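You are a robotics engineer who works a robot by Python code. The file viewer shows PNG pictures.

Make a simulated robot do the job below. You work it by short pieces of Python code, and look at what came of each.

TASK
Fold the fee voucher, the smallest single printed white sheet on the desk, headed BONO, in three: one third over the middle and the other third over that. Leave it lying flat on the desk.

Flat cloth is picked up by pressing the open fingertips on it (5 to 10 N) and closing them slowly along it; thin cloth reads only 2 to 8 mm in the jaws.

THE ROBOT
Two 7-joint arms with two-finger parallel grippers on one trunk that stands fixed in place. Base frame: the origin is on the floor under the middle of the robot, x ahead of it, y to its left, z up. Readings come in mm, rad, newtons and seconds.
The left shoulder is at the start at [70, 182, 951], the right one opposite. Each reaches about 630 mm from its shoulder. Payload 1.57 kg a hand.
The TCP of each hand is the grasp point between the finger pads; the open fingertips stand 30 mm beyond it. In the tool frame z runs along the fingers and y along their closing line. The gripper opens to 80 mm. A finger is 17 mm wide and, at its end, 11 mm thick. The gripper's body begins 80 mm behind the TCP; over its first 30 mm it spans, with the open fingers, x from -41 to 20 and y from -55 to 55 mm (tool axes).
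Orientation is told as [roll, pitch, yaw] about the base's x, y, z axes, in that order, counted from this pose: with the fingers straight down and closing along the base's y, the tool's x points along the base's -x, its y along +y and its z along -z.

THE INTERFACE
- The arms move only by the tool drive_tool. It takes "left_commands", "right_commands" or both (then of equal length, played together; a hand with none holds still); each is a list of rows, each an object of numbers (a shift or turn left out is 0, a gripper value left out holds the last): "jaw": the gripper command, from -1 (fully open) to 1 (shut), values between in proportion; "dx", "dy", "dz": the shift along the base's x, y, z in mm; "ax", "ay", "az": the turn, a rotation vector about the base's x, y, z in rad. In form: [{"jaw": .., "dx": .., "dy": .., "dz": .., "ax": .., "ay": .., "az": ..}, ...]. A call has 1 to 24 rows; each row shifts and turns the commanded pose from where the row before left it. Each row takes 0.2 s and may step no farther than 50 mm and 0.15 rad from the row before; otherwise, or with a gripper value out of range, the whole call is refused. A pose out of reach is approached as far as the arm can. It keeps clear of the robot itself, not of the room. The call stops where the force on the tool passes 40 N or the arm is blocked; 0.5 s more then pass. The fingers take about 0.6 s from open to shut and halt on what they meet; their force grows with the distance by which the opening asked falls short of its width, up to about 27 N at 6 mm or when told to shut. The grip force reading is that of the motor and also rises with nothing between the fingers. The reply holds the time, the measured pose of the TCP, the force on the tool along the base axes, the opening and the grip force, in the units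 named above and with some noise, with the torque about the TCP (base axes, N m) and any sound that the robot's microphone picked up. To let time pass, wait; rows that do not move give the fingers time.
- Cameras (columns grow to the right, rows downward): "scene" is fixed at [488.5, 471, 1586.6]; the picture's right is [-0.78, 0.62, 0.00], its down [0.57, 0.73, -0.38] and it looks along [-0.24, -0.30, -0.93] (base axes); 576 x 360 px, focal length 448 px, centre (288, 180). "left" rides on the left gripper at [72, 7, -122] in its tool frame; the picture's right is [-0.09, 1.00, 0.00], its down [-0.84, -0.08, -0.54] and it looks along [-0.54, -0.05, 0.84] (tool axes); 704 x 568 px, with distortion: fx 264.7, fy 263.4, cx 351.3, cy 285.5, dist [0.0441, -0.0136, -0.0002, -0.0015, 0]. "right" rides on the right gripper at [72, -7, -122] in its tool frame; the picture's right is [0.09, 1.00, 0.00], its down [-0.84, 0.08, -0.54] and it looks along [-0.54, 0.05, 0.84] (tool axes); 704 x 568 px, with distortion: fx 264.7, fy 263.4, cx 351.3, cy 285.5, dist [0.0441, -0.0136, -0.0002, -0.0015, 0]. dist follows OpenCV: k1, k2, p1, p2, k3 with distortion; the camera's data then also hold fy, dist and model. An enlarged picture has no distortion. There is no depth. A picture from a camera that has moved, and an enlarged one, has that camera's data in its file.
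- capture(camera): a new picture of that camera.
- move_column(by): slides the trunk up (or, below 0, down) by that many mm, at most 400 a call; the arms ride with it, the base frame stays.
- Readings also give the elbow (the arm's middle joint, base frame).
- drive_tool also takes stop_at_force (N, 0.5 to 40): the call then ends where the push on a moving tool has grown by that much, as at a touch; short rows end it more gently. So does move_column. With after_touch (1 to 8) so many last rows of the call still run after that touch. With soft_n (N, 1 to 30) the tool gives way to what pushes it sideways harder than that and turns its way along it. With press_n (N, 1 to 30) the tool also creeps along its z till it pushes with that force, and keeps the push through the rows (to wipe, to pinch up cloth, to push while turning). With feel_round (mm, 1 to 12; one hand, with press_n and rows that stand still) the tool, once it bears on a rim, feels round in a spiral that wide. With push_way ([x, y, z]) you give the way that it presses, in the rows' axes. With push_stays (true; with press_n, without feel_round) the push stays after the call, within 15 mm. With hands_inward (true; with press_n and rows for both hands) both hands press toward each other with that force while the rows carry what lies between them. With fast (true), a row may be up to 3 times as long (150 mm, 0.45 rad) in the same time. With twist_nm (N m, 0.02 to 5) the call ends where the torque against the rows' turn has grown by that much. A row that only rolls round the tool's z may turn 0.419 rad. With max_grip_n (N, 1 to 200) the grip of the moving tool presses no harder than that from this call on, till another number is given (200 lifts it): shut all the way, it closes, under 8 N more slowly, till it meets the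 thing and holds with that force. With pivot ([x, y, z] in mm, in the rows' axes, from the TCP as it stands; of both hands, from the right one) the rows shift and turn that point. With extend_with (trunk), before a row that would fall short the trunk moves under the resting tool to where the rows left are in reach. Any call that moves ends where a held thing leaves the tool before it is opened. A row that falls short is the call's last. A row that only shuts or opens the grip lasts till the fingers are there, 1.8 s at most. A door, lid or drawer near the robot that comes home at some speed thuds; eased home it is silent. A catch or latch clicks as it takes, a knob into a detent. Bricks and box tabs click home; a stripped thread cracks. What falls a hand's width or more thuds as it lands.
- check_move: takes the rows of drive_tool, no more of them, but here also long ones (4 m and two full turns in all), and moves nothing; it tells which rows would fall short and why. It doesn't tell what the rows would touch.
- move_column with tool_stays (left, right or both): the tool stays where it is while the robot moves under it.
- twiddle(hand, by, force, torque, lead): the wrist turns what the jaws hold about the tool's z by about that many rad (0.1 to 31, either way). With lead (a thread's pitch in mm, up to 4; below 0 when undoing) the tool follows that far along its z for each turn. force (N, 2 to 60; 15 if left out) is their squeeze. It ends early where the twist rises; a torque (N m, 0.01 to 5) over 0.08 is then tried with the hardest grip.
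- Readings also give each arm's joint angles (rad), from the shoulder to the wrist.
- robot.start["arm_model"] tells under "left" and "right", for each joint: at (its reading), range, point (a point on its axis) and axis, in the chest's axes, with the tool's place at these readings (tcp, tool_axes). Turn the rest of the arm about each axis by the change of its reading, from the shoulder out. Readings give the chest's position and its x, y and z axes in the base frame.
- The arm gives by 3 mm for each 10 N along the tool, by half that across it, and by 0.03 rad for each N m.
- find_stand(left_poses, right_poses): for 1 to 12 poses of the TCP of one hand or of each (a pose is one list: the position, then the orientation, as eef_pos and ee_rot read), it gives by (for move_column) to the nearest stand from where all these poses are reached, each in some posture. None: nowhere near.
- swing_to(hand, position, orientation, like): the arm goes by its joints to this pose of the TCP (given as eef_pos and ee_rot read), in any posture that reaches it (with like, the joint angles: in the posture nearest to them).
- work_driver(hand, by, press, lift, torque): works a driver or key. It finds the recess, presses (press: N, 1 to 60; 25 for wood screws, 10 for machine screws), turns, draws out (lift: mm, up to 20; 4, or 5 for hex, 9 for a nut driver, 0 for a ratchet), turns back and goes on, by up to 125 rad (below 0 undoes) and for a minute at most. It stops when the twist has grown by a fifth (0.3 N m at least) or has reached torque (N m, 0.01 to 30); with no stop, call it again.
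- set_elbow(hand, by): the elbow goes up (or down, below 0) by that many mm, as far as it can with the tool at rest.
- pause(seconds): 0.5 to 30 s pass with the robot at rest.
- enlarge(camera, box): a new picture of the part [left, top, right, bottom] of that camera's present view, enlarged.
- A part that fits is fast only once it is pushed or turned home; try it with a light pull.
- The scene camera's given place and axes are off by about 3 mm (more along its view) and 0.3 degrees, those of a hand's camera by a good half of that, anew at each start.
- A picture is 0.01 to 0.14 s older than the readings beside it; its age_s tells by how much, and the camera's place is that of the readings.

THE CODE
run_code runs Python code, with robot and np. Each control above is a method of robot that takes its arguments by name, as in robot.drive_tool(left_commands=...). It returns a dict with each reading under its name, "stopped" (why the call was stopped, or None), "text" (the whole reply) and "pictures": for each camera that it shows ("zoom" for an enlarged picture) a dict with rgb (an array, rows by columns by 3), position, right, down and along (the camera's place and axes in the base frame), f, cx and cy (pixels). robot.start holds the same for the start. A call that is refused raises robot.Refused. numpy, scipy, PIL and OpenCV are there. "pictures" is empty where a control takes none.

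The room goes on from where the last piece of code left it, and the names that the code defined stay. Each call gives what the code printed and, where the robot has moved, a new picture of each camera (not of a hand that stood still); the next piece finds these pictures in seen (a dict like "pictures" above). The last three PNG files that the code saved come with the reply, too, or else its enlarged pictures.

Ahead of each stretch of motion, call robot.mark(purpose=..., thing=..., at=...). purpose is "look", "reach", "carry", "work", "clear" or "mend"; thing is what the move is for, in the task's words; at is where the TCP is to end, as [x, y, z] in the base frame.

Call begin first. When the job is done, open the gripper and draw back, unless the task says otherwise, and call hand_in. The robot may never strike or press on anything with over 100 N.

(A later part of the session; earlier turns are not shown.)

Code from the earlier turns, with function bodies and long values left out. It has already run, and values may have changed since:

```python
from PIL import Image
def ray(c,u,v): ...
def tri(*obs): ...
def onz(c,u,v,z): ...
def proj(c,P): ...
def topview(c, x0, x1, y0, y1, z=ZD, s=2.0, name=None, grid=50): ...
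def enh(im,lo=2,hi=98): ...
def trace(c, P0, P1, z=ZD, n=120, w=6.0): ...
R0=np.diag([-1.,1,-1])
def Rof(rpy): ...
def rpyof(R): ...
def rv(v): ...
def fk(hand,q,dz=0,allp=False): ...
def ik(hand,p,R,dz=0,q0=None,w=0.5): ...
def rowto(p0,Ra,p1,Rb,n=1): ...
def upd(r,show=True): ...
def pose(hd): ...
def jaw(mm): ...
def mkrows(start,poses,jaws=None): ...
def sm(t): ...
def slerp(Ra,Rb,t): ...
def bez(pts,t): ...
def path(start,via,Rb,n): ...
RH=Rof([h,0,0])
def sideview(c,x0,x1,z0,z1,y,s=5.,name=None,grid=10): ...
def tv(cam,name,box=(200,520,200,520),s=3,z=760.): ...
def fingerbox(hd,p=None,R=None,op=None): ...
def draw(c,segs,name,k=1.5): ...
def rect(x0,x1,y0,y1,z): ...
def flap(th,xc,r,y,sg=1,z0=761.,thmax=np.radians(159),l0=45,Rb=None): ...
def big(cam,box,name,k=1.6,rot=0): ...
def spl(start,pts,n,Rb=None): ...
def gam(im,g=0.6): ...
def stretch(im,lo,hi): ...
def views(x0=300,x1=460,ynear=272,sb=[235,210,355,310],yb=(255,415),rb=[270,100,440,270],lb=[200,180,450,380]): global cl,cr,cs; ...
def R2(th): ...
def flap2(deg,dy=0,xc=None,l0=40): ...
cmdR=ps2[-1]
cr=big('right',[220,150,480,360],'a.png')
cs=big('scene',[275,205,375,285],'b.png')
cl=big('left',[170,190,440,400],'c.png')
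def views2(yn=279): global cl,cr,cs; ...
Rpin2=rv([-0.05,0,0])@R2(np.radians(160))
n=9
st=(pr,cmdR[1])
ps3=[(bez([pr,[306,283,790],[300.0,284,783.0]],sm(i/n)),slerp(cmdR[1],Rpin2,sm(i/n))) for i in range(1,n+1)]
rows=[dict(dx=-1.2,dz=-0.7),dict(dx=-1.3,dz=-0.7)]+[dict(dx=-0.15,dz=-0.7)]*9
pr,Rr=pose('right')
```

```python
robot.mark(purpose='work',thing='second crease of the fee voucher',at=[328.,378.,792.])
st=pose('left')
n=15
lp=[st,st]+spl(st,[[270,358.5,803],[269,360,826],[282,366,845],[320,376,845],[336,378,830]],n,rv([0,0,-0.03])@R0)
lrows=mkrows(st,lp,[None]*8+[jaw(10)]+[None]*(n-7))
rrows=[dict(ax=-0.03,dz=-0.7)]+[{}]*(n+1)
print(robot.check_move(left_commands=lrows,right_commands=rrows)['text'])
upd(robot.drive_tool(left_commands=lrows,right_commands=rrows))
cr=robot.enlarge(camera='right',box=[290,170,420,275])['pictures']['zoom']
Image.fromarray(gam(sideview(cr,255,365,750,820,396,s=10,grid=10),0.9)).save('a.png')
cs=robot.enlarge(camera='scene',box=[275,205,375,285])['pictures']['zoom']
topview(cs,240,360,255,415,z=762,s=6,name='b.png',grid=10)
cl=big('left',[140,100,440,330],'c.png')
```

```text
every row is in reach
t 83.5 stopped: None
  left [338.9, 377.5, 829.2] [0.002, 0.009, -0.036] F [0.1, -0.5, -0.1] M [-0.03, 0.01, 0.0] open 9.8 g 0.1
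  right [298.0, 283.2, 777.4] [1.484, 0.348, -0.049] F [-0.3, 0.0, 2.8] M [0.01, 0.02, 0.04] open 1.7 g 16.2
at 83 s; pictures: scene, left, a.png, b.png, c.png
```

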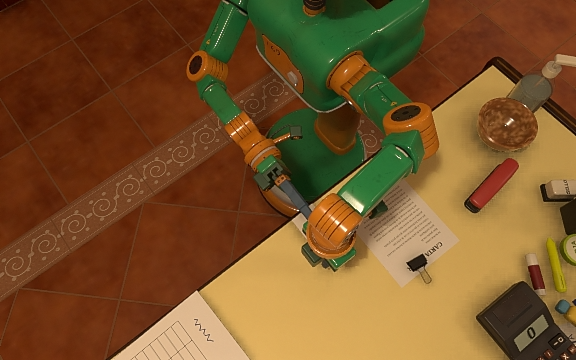

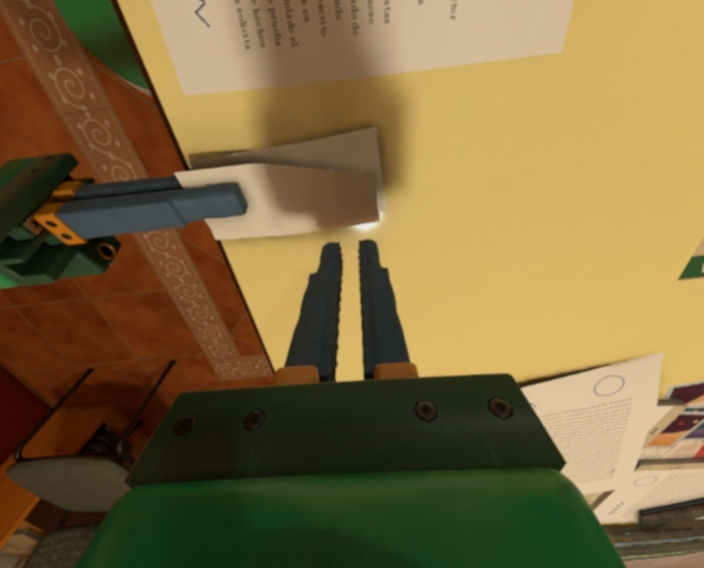

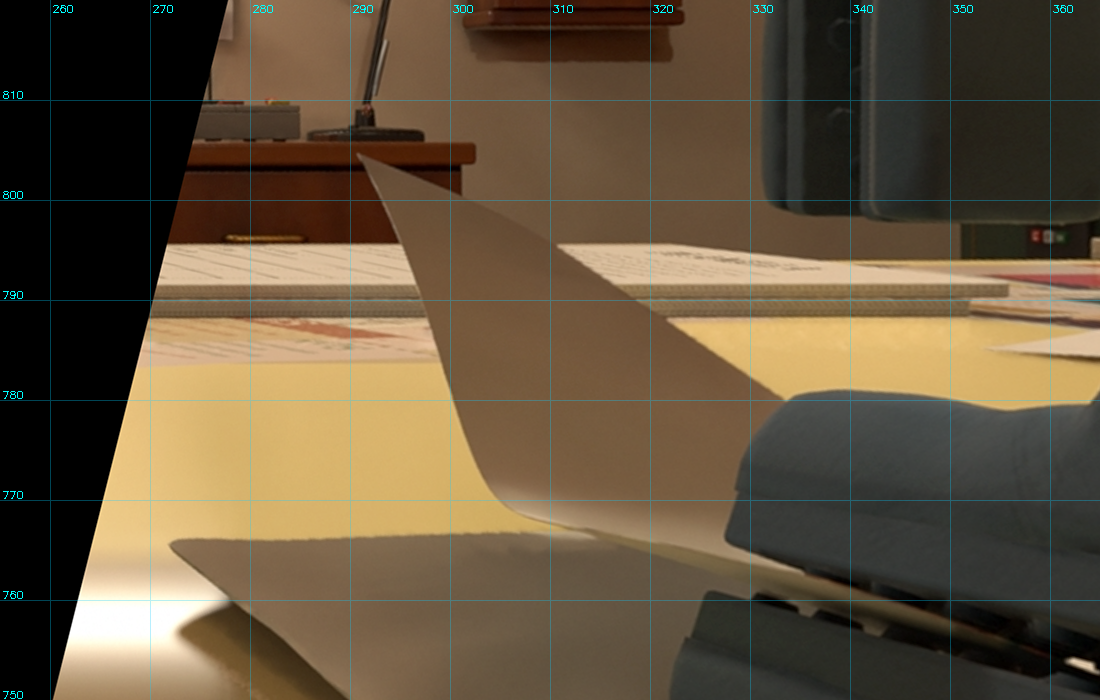

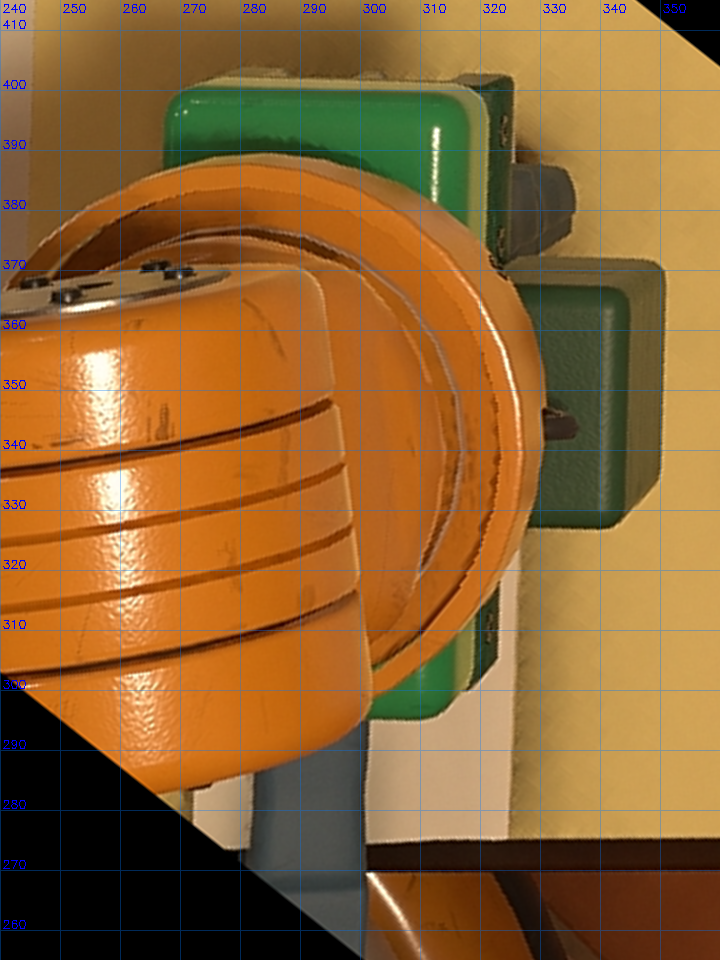

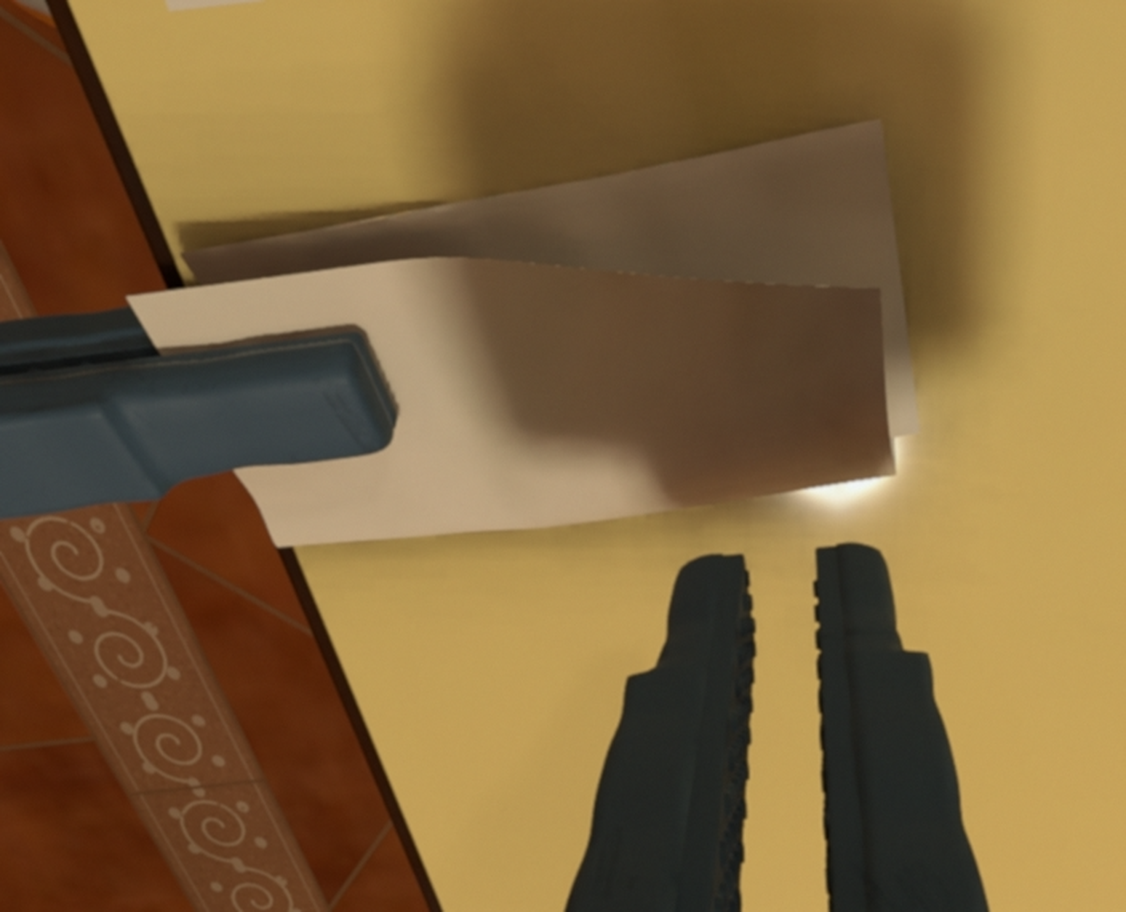

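```python
rows=[dict(dx=-1.2,dy=0.2,dz=-4.7)]*3+[dict(dx=-0.4,dz=-2)]+[dict(dx=-1.6,dz=-3.0)]*5+[dict(dz=-1.5)]*2+[dict(dz=-1.0)]*12
upd(robot.drive_tool(left_commands=rows,stop_at_force=16))
cr=robot.enlarge(camera='right',box=[280,170,420,285])['pictures']['zoom']
Image.fromarray(gam(sideview(cr,255,365,740,810,396,s=10,grid=10),0.9)).save('a.png')
cs=robot.enlarge(camera='scene',box=[275,205,375,285])['pictures']['zoom']
topview(cs,240,360,255,415,z=762,s=6,name='b.png',grid=10)
cl=big('left',[130,100,440,330],'c.png')
```

```text
t 88.2 stopped: stopped in row 21 (left hand): the force on the tool changed by as much as was asked; the commanded pose now lies on the row's line, as far along as the tool got
  left [325.2, 378.8, 791.6] [-0.002, 0.001, -0.035] F [-0.7, -0.7, 2.0] M [-0.05, 0.02, 0.0] open 9.9 g 0.6
  right [298.0, 283.5, 777.4] [1.484, 0.348, -0.049] F [-0.9, 0.3, 2.3] M [0.0, 0.05, 0.0] open 1.7 g 16.2
at 88 s; pictures: scene, left, a.png, b.png, c.png
```

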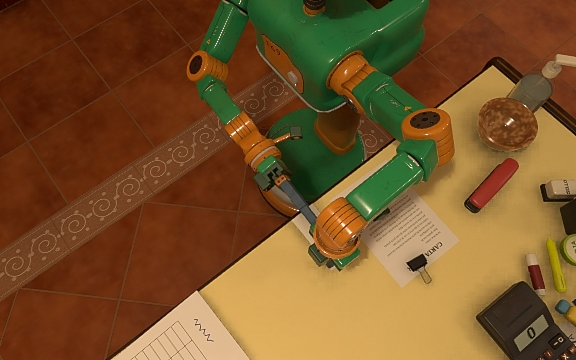

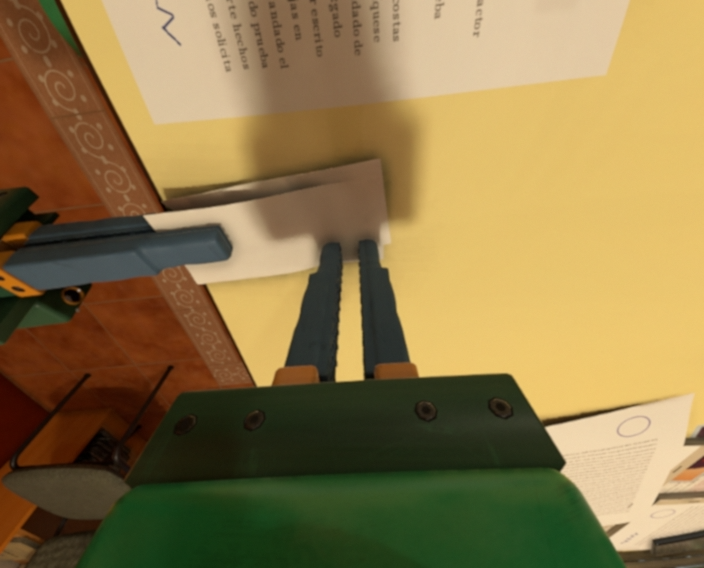

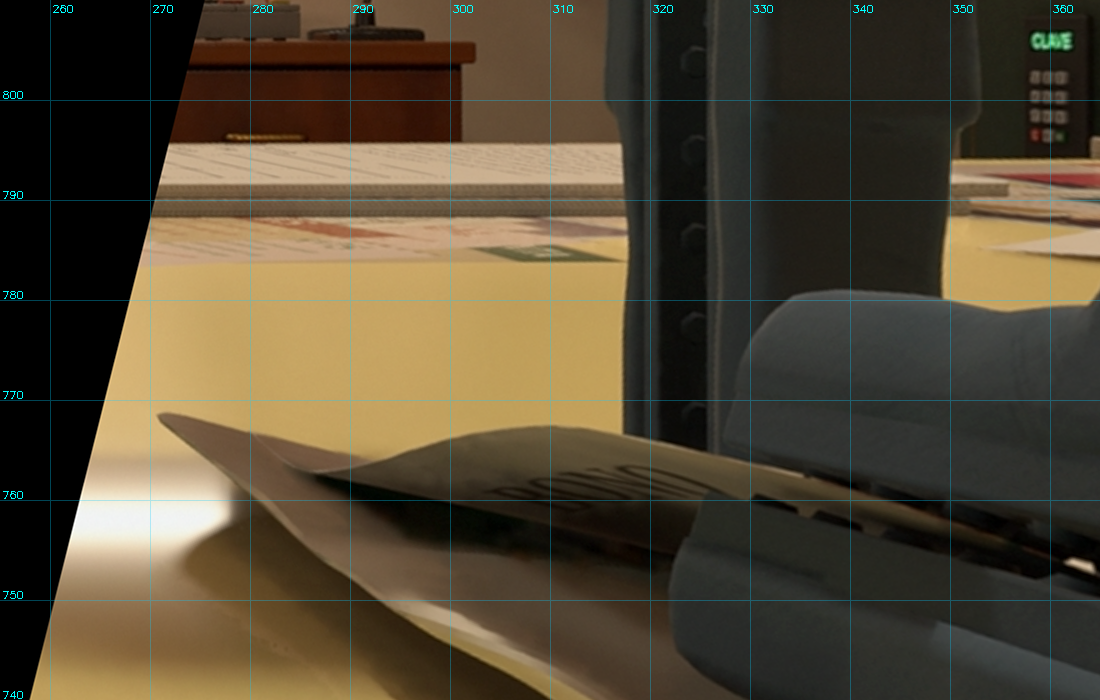

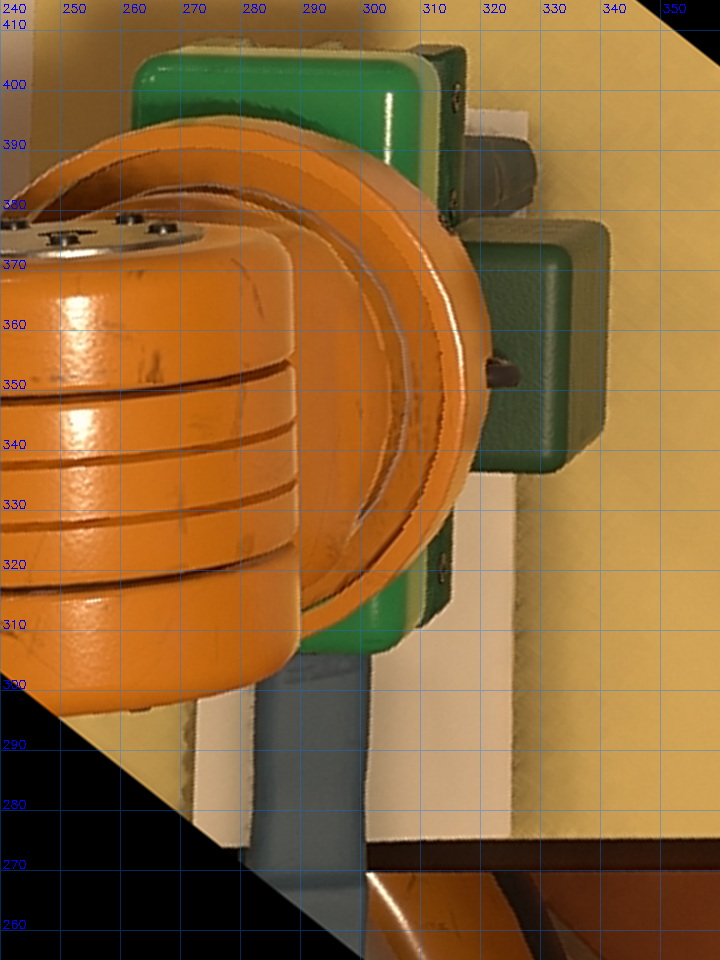

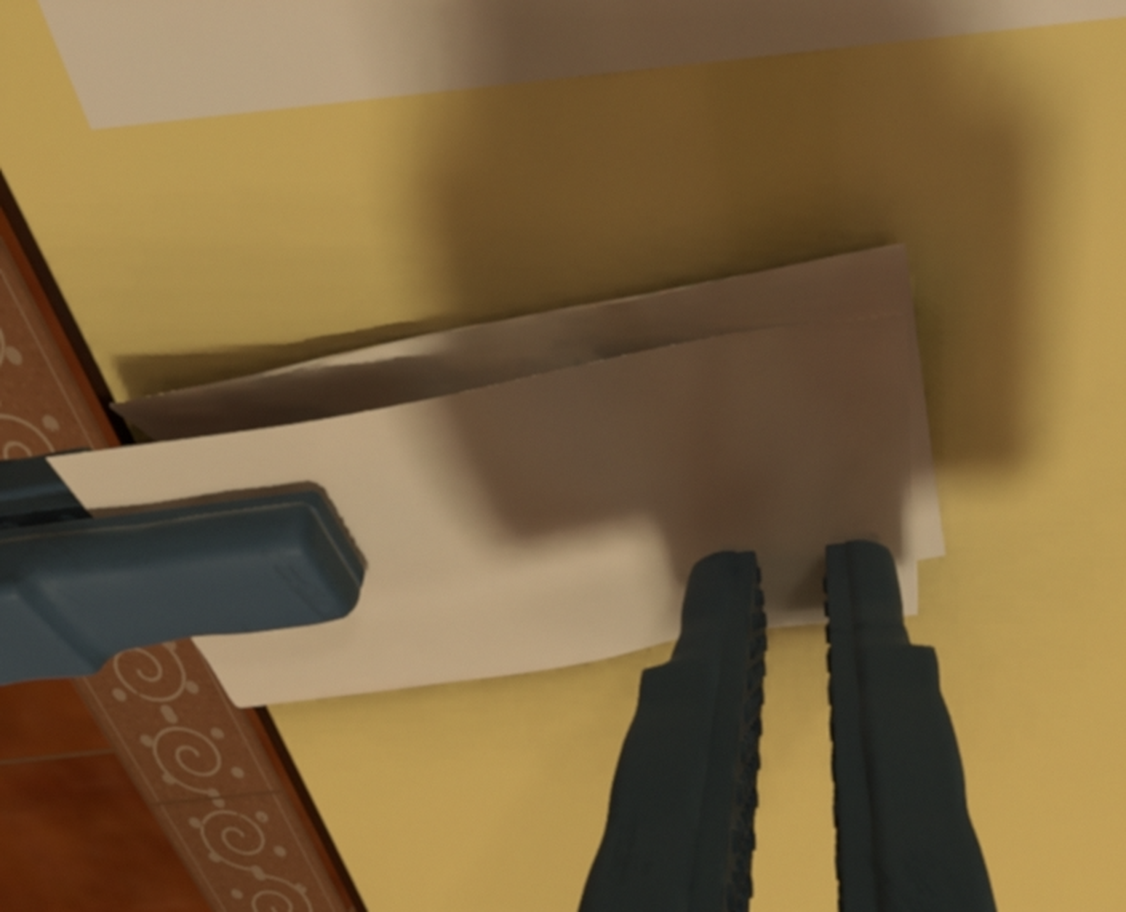

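```python
upd(robot.drive_tool(left_commands=[{}]*3,press_n=7,push_stays=True))
robot.mark(purpose='clear',thing='fee voucher',at=[338.,188.,772.])
p,R=pose('right')
st=(p-[0,0,0.8],R)
pre=[(p+[0,0,1.5],R),(p+[0,0,3.0],R),(p+[0,0,3.5],R),(p+[0,-1,3.5],R)]
out=spl(pre[-1],[p+[-0.5,-25,5],p+[-1,-45,5],[312,206,778],[338,188,772]],15)
out=[(q,slerp(R,RH,sm((240-q[1])/52))) for q,_ in out]
rows=mkrows(st,pre+out,[None,jaw(7),None,None]+[jaw(7) if q[1]>228 else jaw(60) for q,_ in out])
print(robot.check_move(right_commands=rows)['text'])
upd(robot.drive_tool(right_commands=rows))
def views3(yn=279,lb=[130,100,440,330]):
    global cr,cs,cl
    cr=robot.enlarge(camera='right',box=[300,115,430,235])['pictures']['zoom']
    Image.fromarray(gam(sideview(cr,260,345,750,795,yn,s=16,grid=5),0.8)).save('a.png')
    cs=robot.enlarge(camera='scene',box=[275,205,375,285])['pictures']['zoom']
    topview(cs,240,360,255,415,z=762,s=5,name='b.png',grid=10)
    cl=big('left',lb,'c.png')
views3()
```

```text
t 89.0 stopped: None
  left [324.7, 378.9, 791.5] [0.0, -0.001, -0.035] F [1.0, -1.1, 6.0] M [0.0, -0.02, 0.02] open 9.8 g 0.2
  right [298.0, 283.4, 777.4] [1.484, 0.348, -0.049] F [-0.5, 0.6, 1.4] M [-0.02, 0.06, 0.03] open 1.7 g 15.8
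every row is in reach
t 93.2 stopped: None
  left [324.8, 378.7, 791.5] [0.002, 0.0, -0.035] F [0.0, -0.3, 6.0] M [-0.01, 0.01, -0.01] open 9.8 g 0.0
  right [337.9, 188.8, 772.4] [1.574, 0.006, -0.002] F [-0.1, 0.5, 0.5] M [0.0, 0.0, 0.02] open 59.8 g 0.0
at 93 s; pictures: scene, right, a.png, b.png, c.png
```

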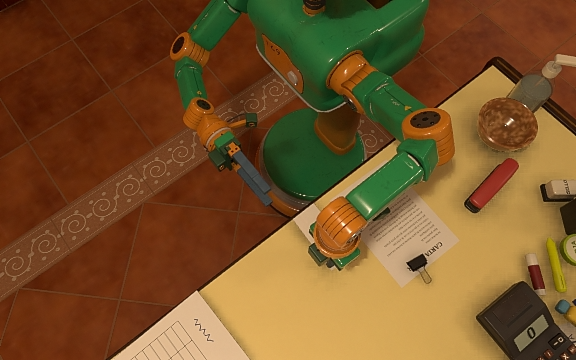

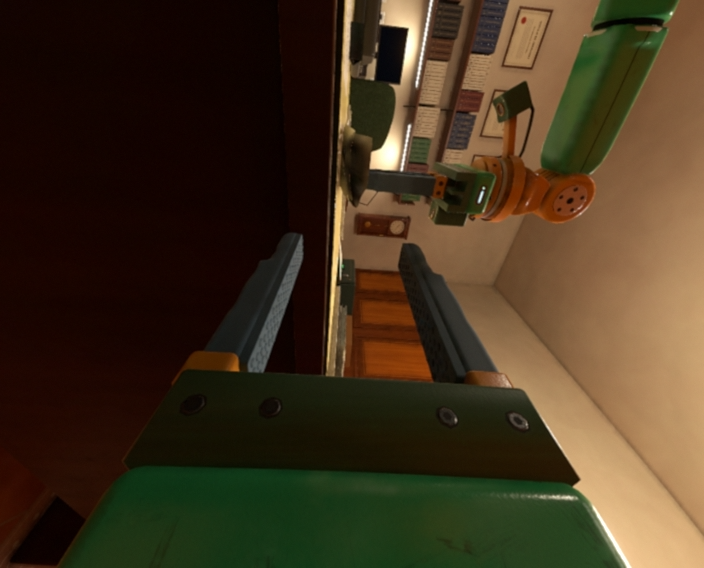

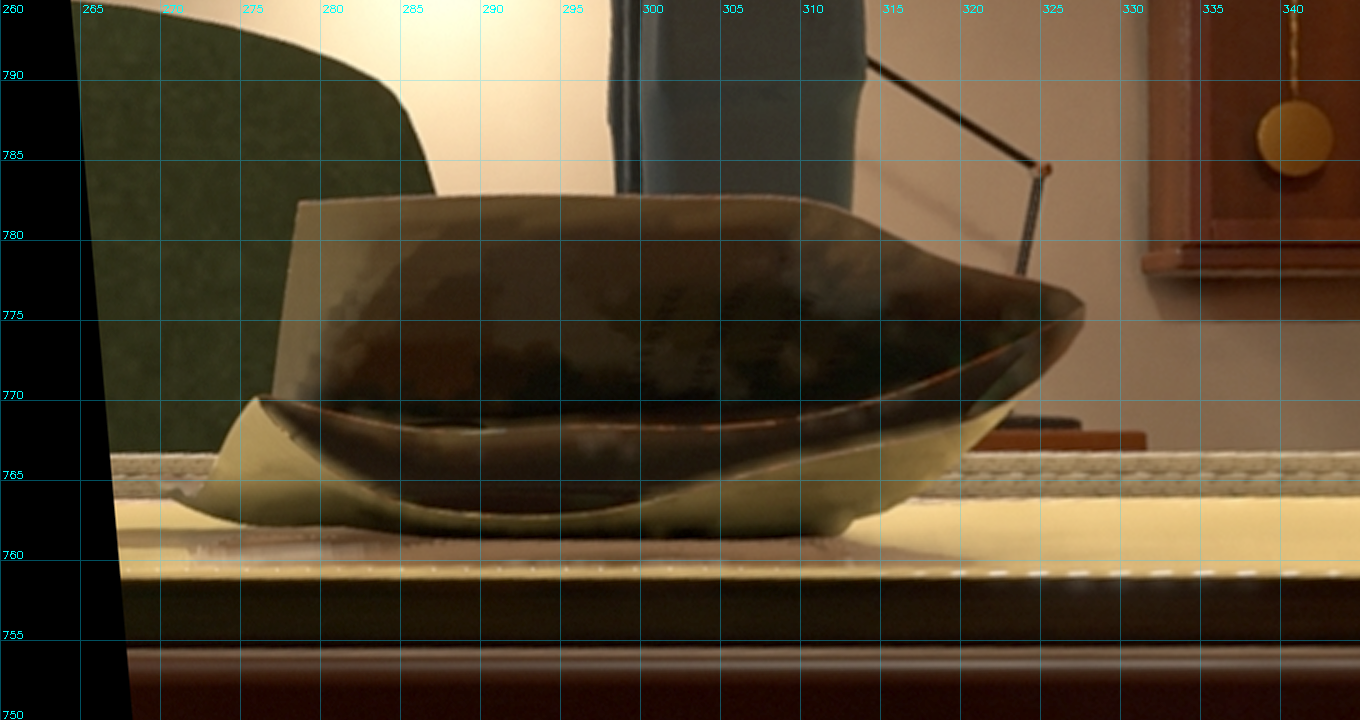

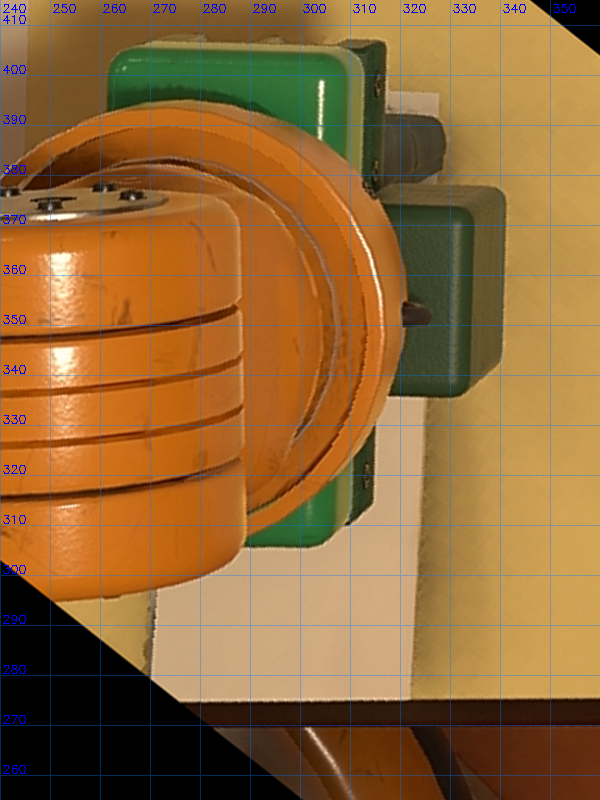

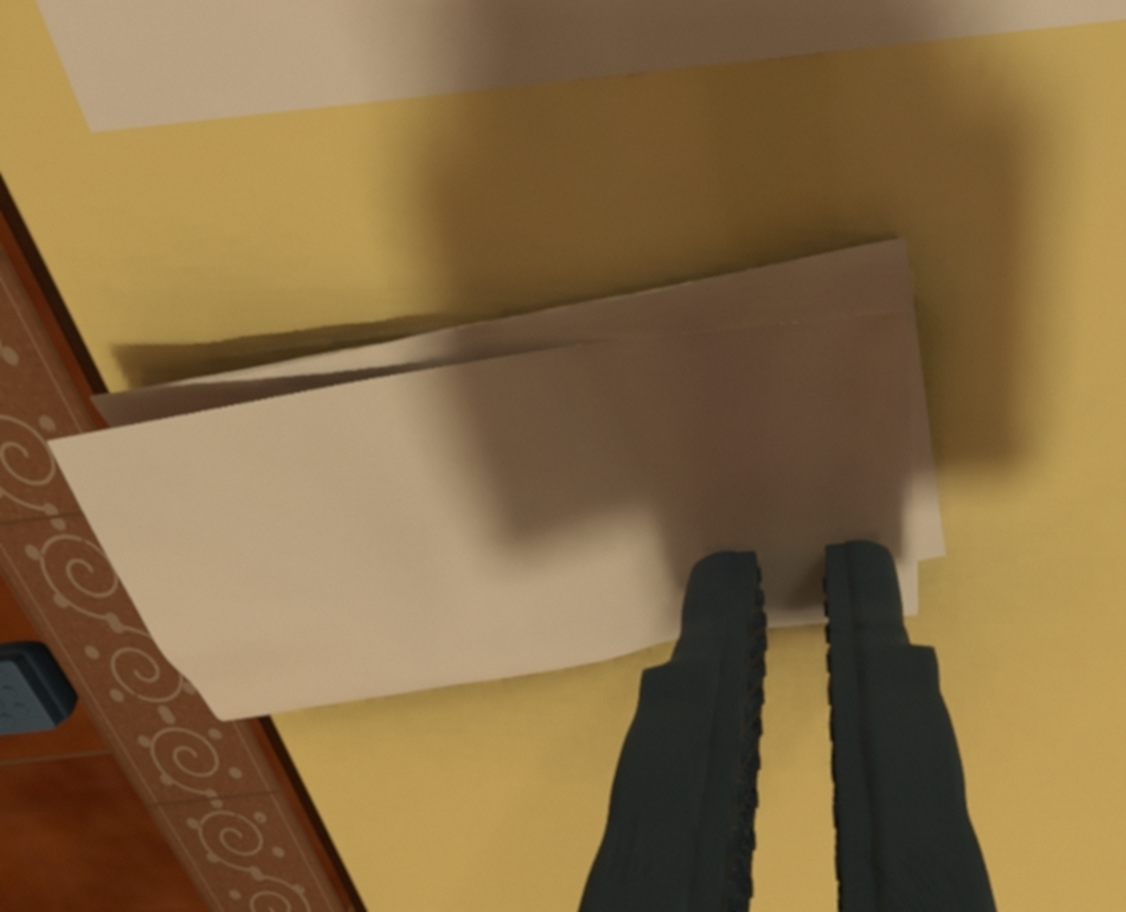

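```python
robot.mark(purpose='work',thing='second crease of the fee voucher',at=[324.,299.,792.])
st=pose('left')
rows=mkrows(st,spl(st,[[325,377,808],[325,350,820],[325,308,820],[325,299,812]],11))
upd(robot.drive_tool(left_commands=rows))
views3(lb=[280,110,560,330])
```

```text
t 95.7 stopped: None
  left [325.7, 299.8, 809.9] [0.006, 0.004, -0.036] F [-0.4, 0.2, 0.6] M [-0.02, 0.0, 0.04] open 9.8 g 0.1
  right [338.5, 188.2, 772.2] [1.573, 0.006, 0.001] F [0.8, 0.0, -0.3] M [0.0, 0.0, -0.02] open 59.8 g 0.2
at 96 s; pictures: scene, left, a.png, b.png, c.png
```

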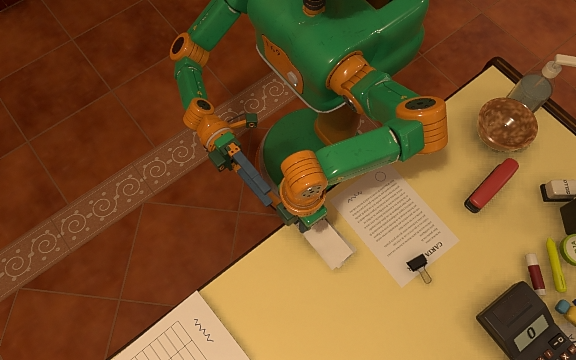

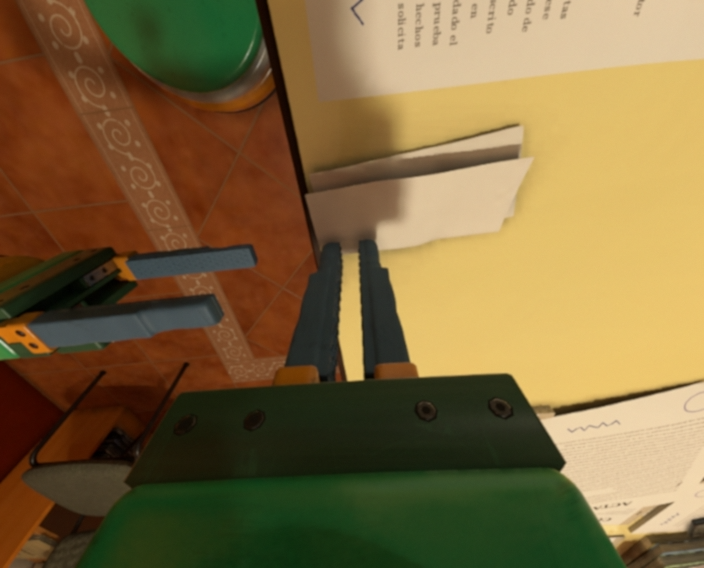

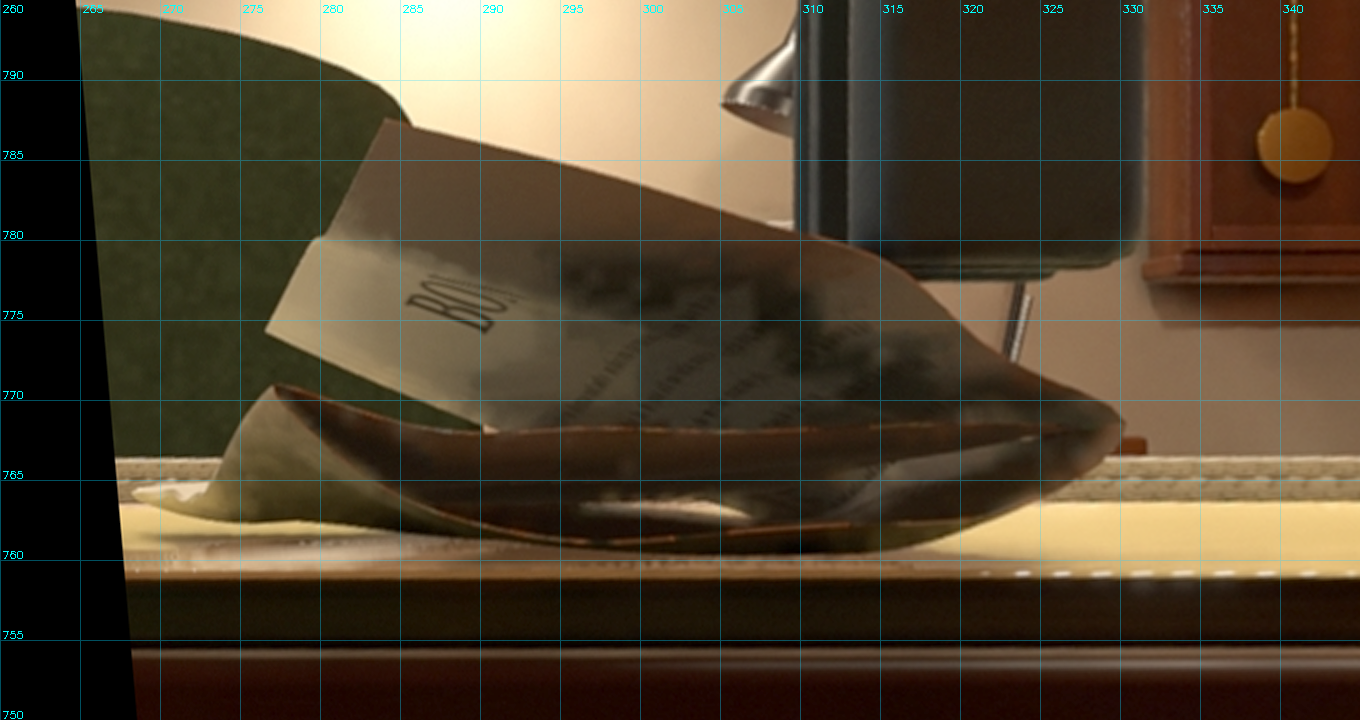

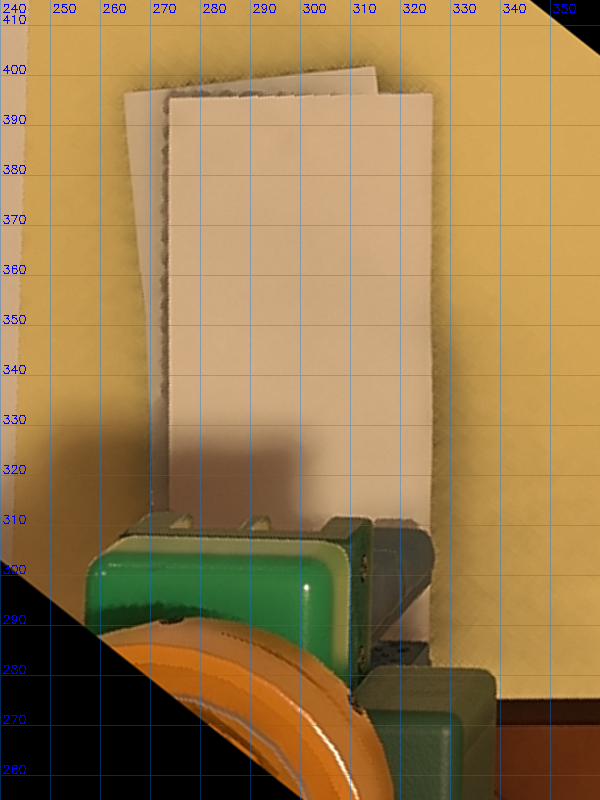

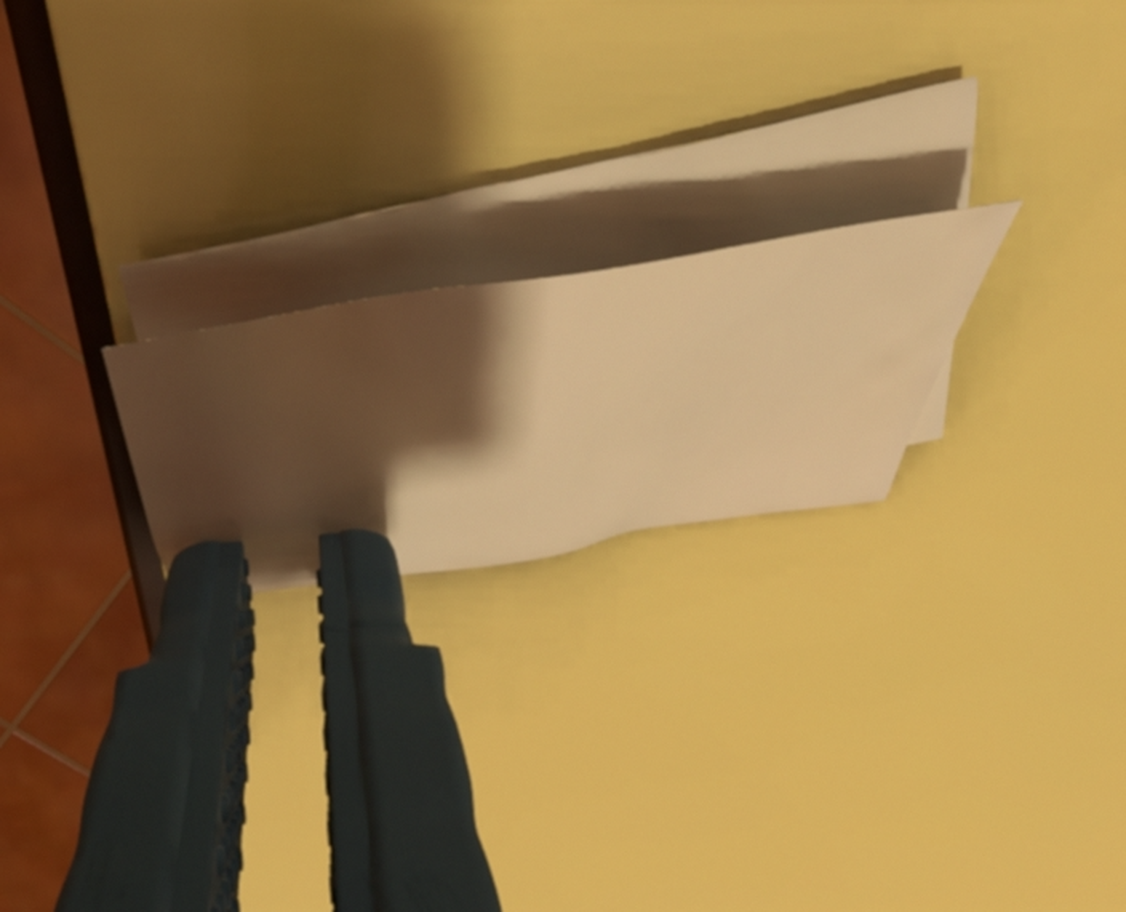

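```python
rows=[dict(dx=2.0,dz=-1.5),dict(dx=0.5,dz=-2.5)]+[dict(dx=-0.7,dy=-0.2,dz=-3.0)]*4+[dict(dz=-1.0)]*14
upd(robot.drive_tool(left_commands=rows,stop_at_force=20))
views3(lb=[280,110,560,330])
```

```text
t 99.7 stopped: stopped in row 17 (left hand): the force on the tool changed by as much as was asked; the commanded pose now lies on the row's line, as far along as the tool got
  left [325.4, 298.2, 791.2] [0.004, 0.004, -0.036] F [-0.6, -0.3, 1.9] M [-0.01, 0.01, -0.04] open 9.8 g 0.1
  right [338.5, 187.9, 772.4] [1.573, 0.006, -0.001] F [-0.2, 0.5, 0.3] M [0.0, 0.0, 0.01] open 59.8 g 0.1
at 100 s; pictures: scene, left, a.png, b.png, c.png
```

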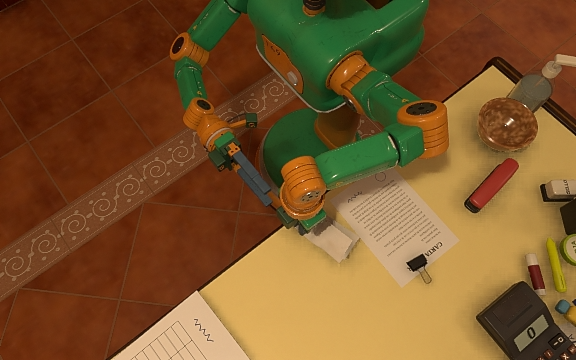

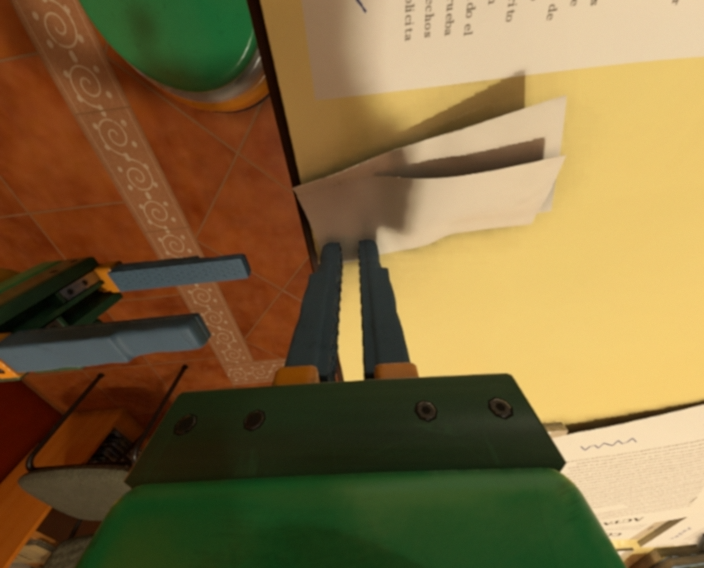

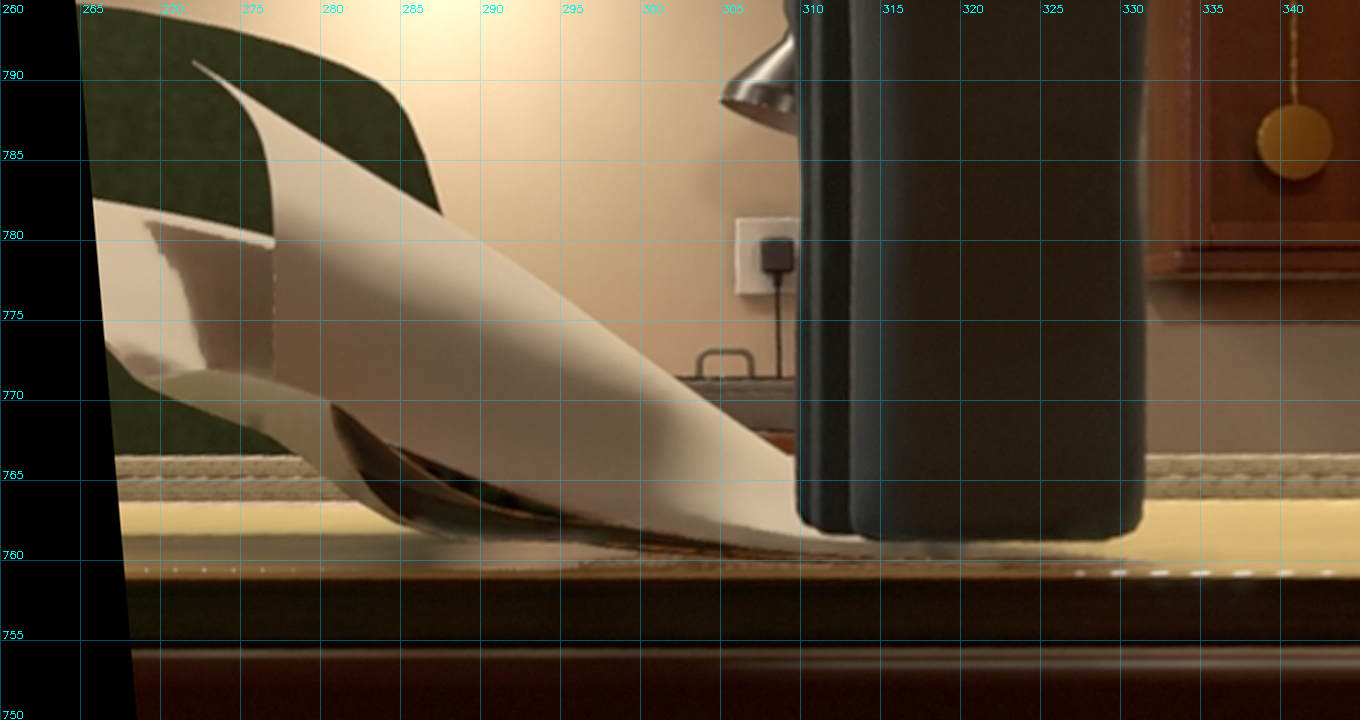

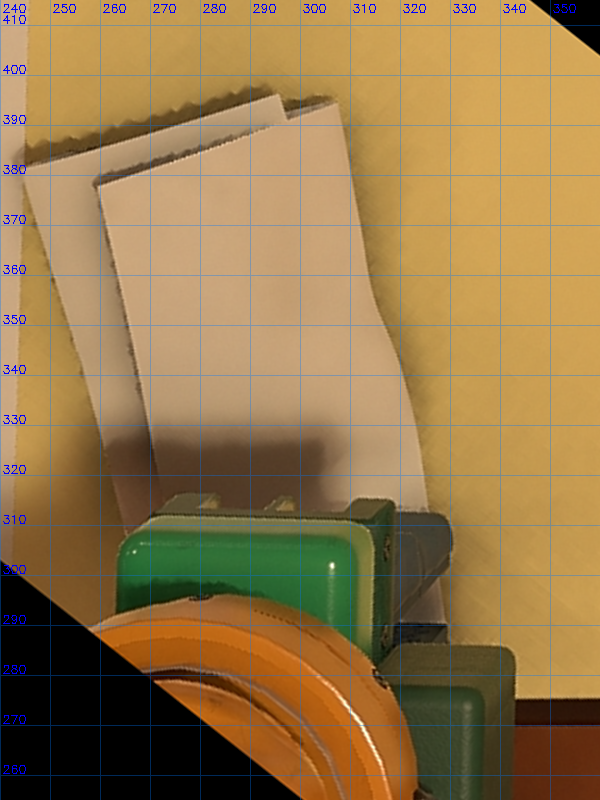

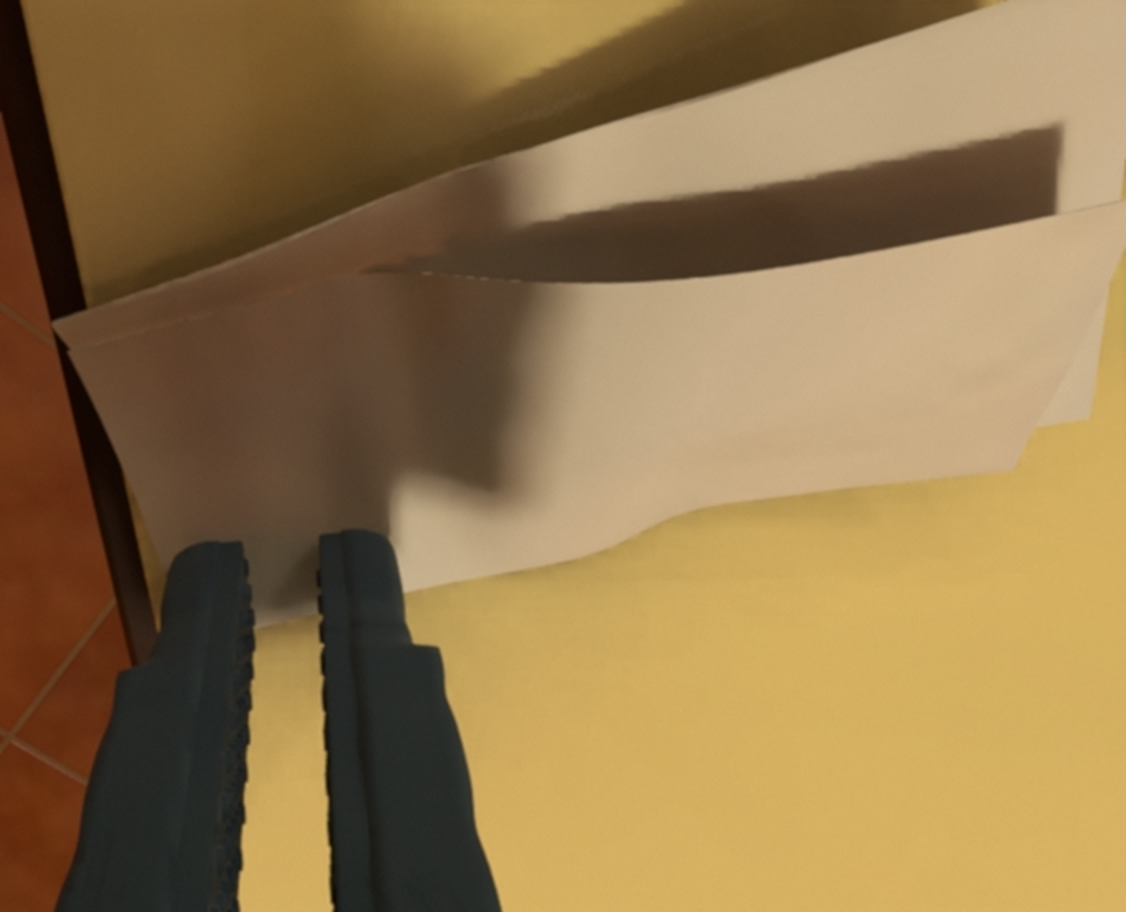

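```python
robot.mark(purpose='work',thing='second crease of the fee voucher',at=[319.,338.,792.])
st=pose('left')
rows=mkrows(st,spl(st,[[326,300,808],[324,320,816],[321,338,814]],8,rv([0,0,0.12])@R0))
upd(robot.drive_tool(left_commands=rows))
views3(lb=[220,110,500,330])
```

```text
t 101.7 stopped: None
  left [319.0, 337.3, 812.8] [0.004, 0.003, 0.12] F [-0.6, 0.4, -0.2] M [0.02, 0.02, 0.04] open 9.8 g 0.0
  right [338.5, 188.0, 772.4] [1.573, 0.006, 0.001] F [-0.5, -0.3, 0.3] M [-0.02, 0.0, 0.03] open 59.8 g 0.0
at 102 s; pictures: scene, left, a.png, b.png, c.png
```

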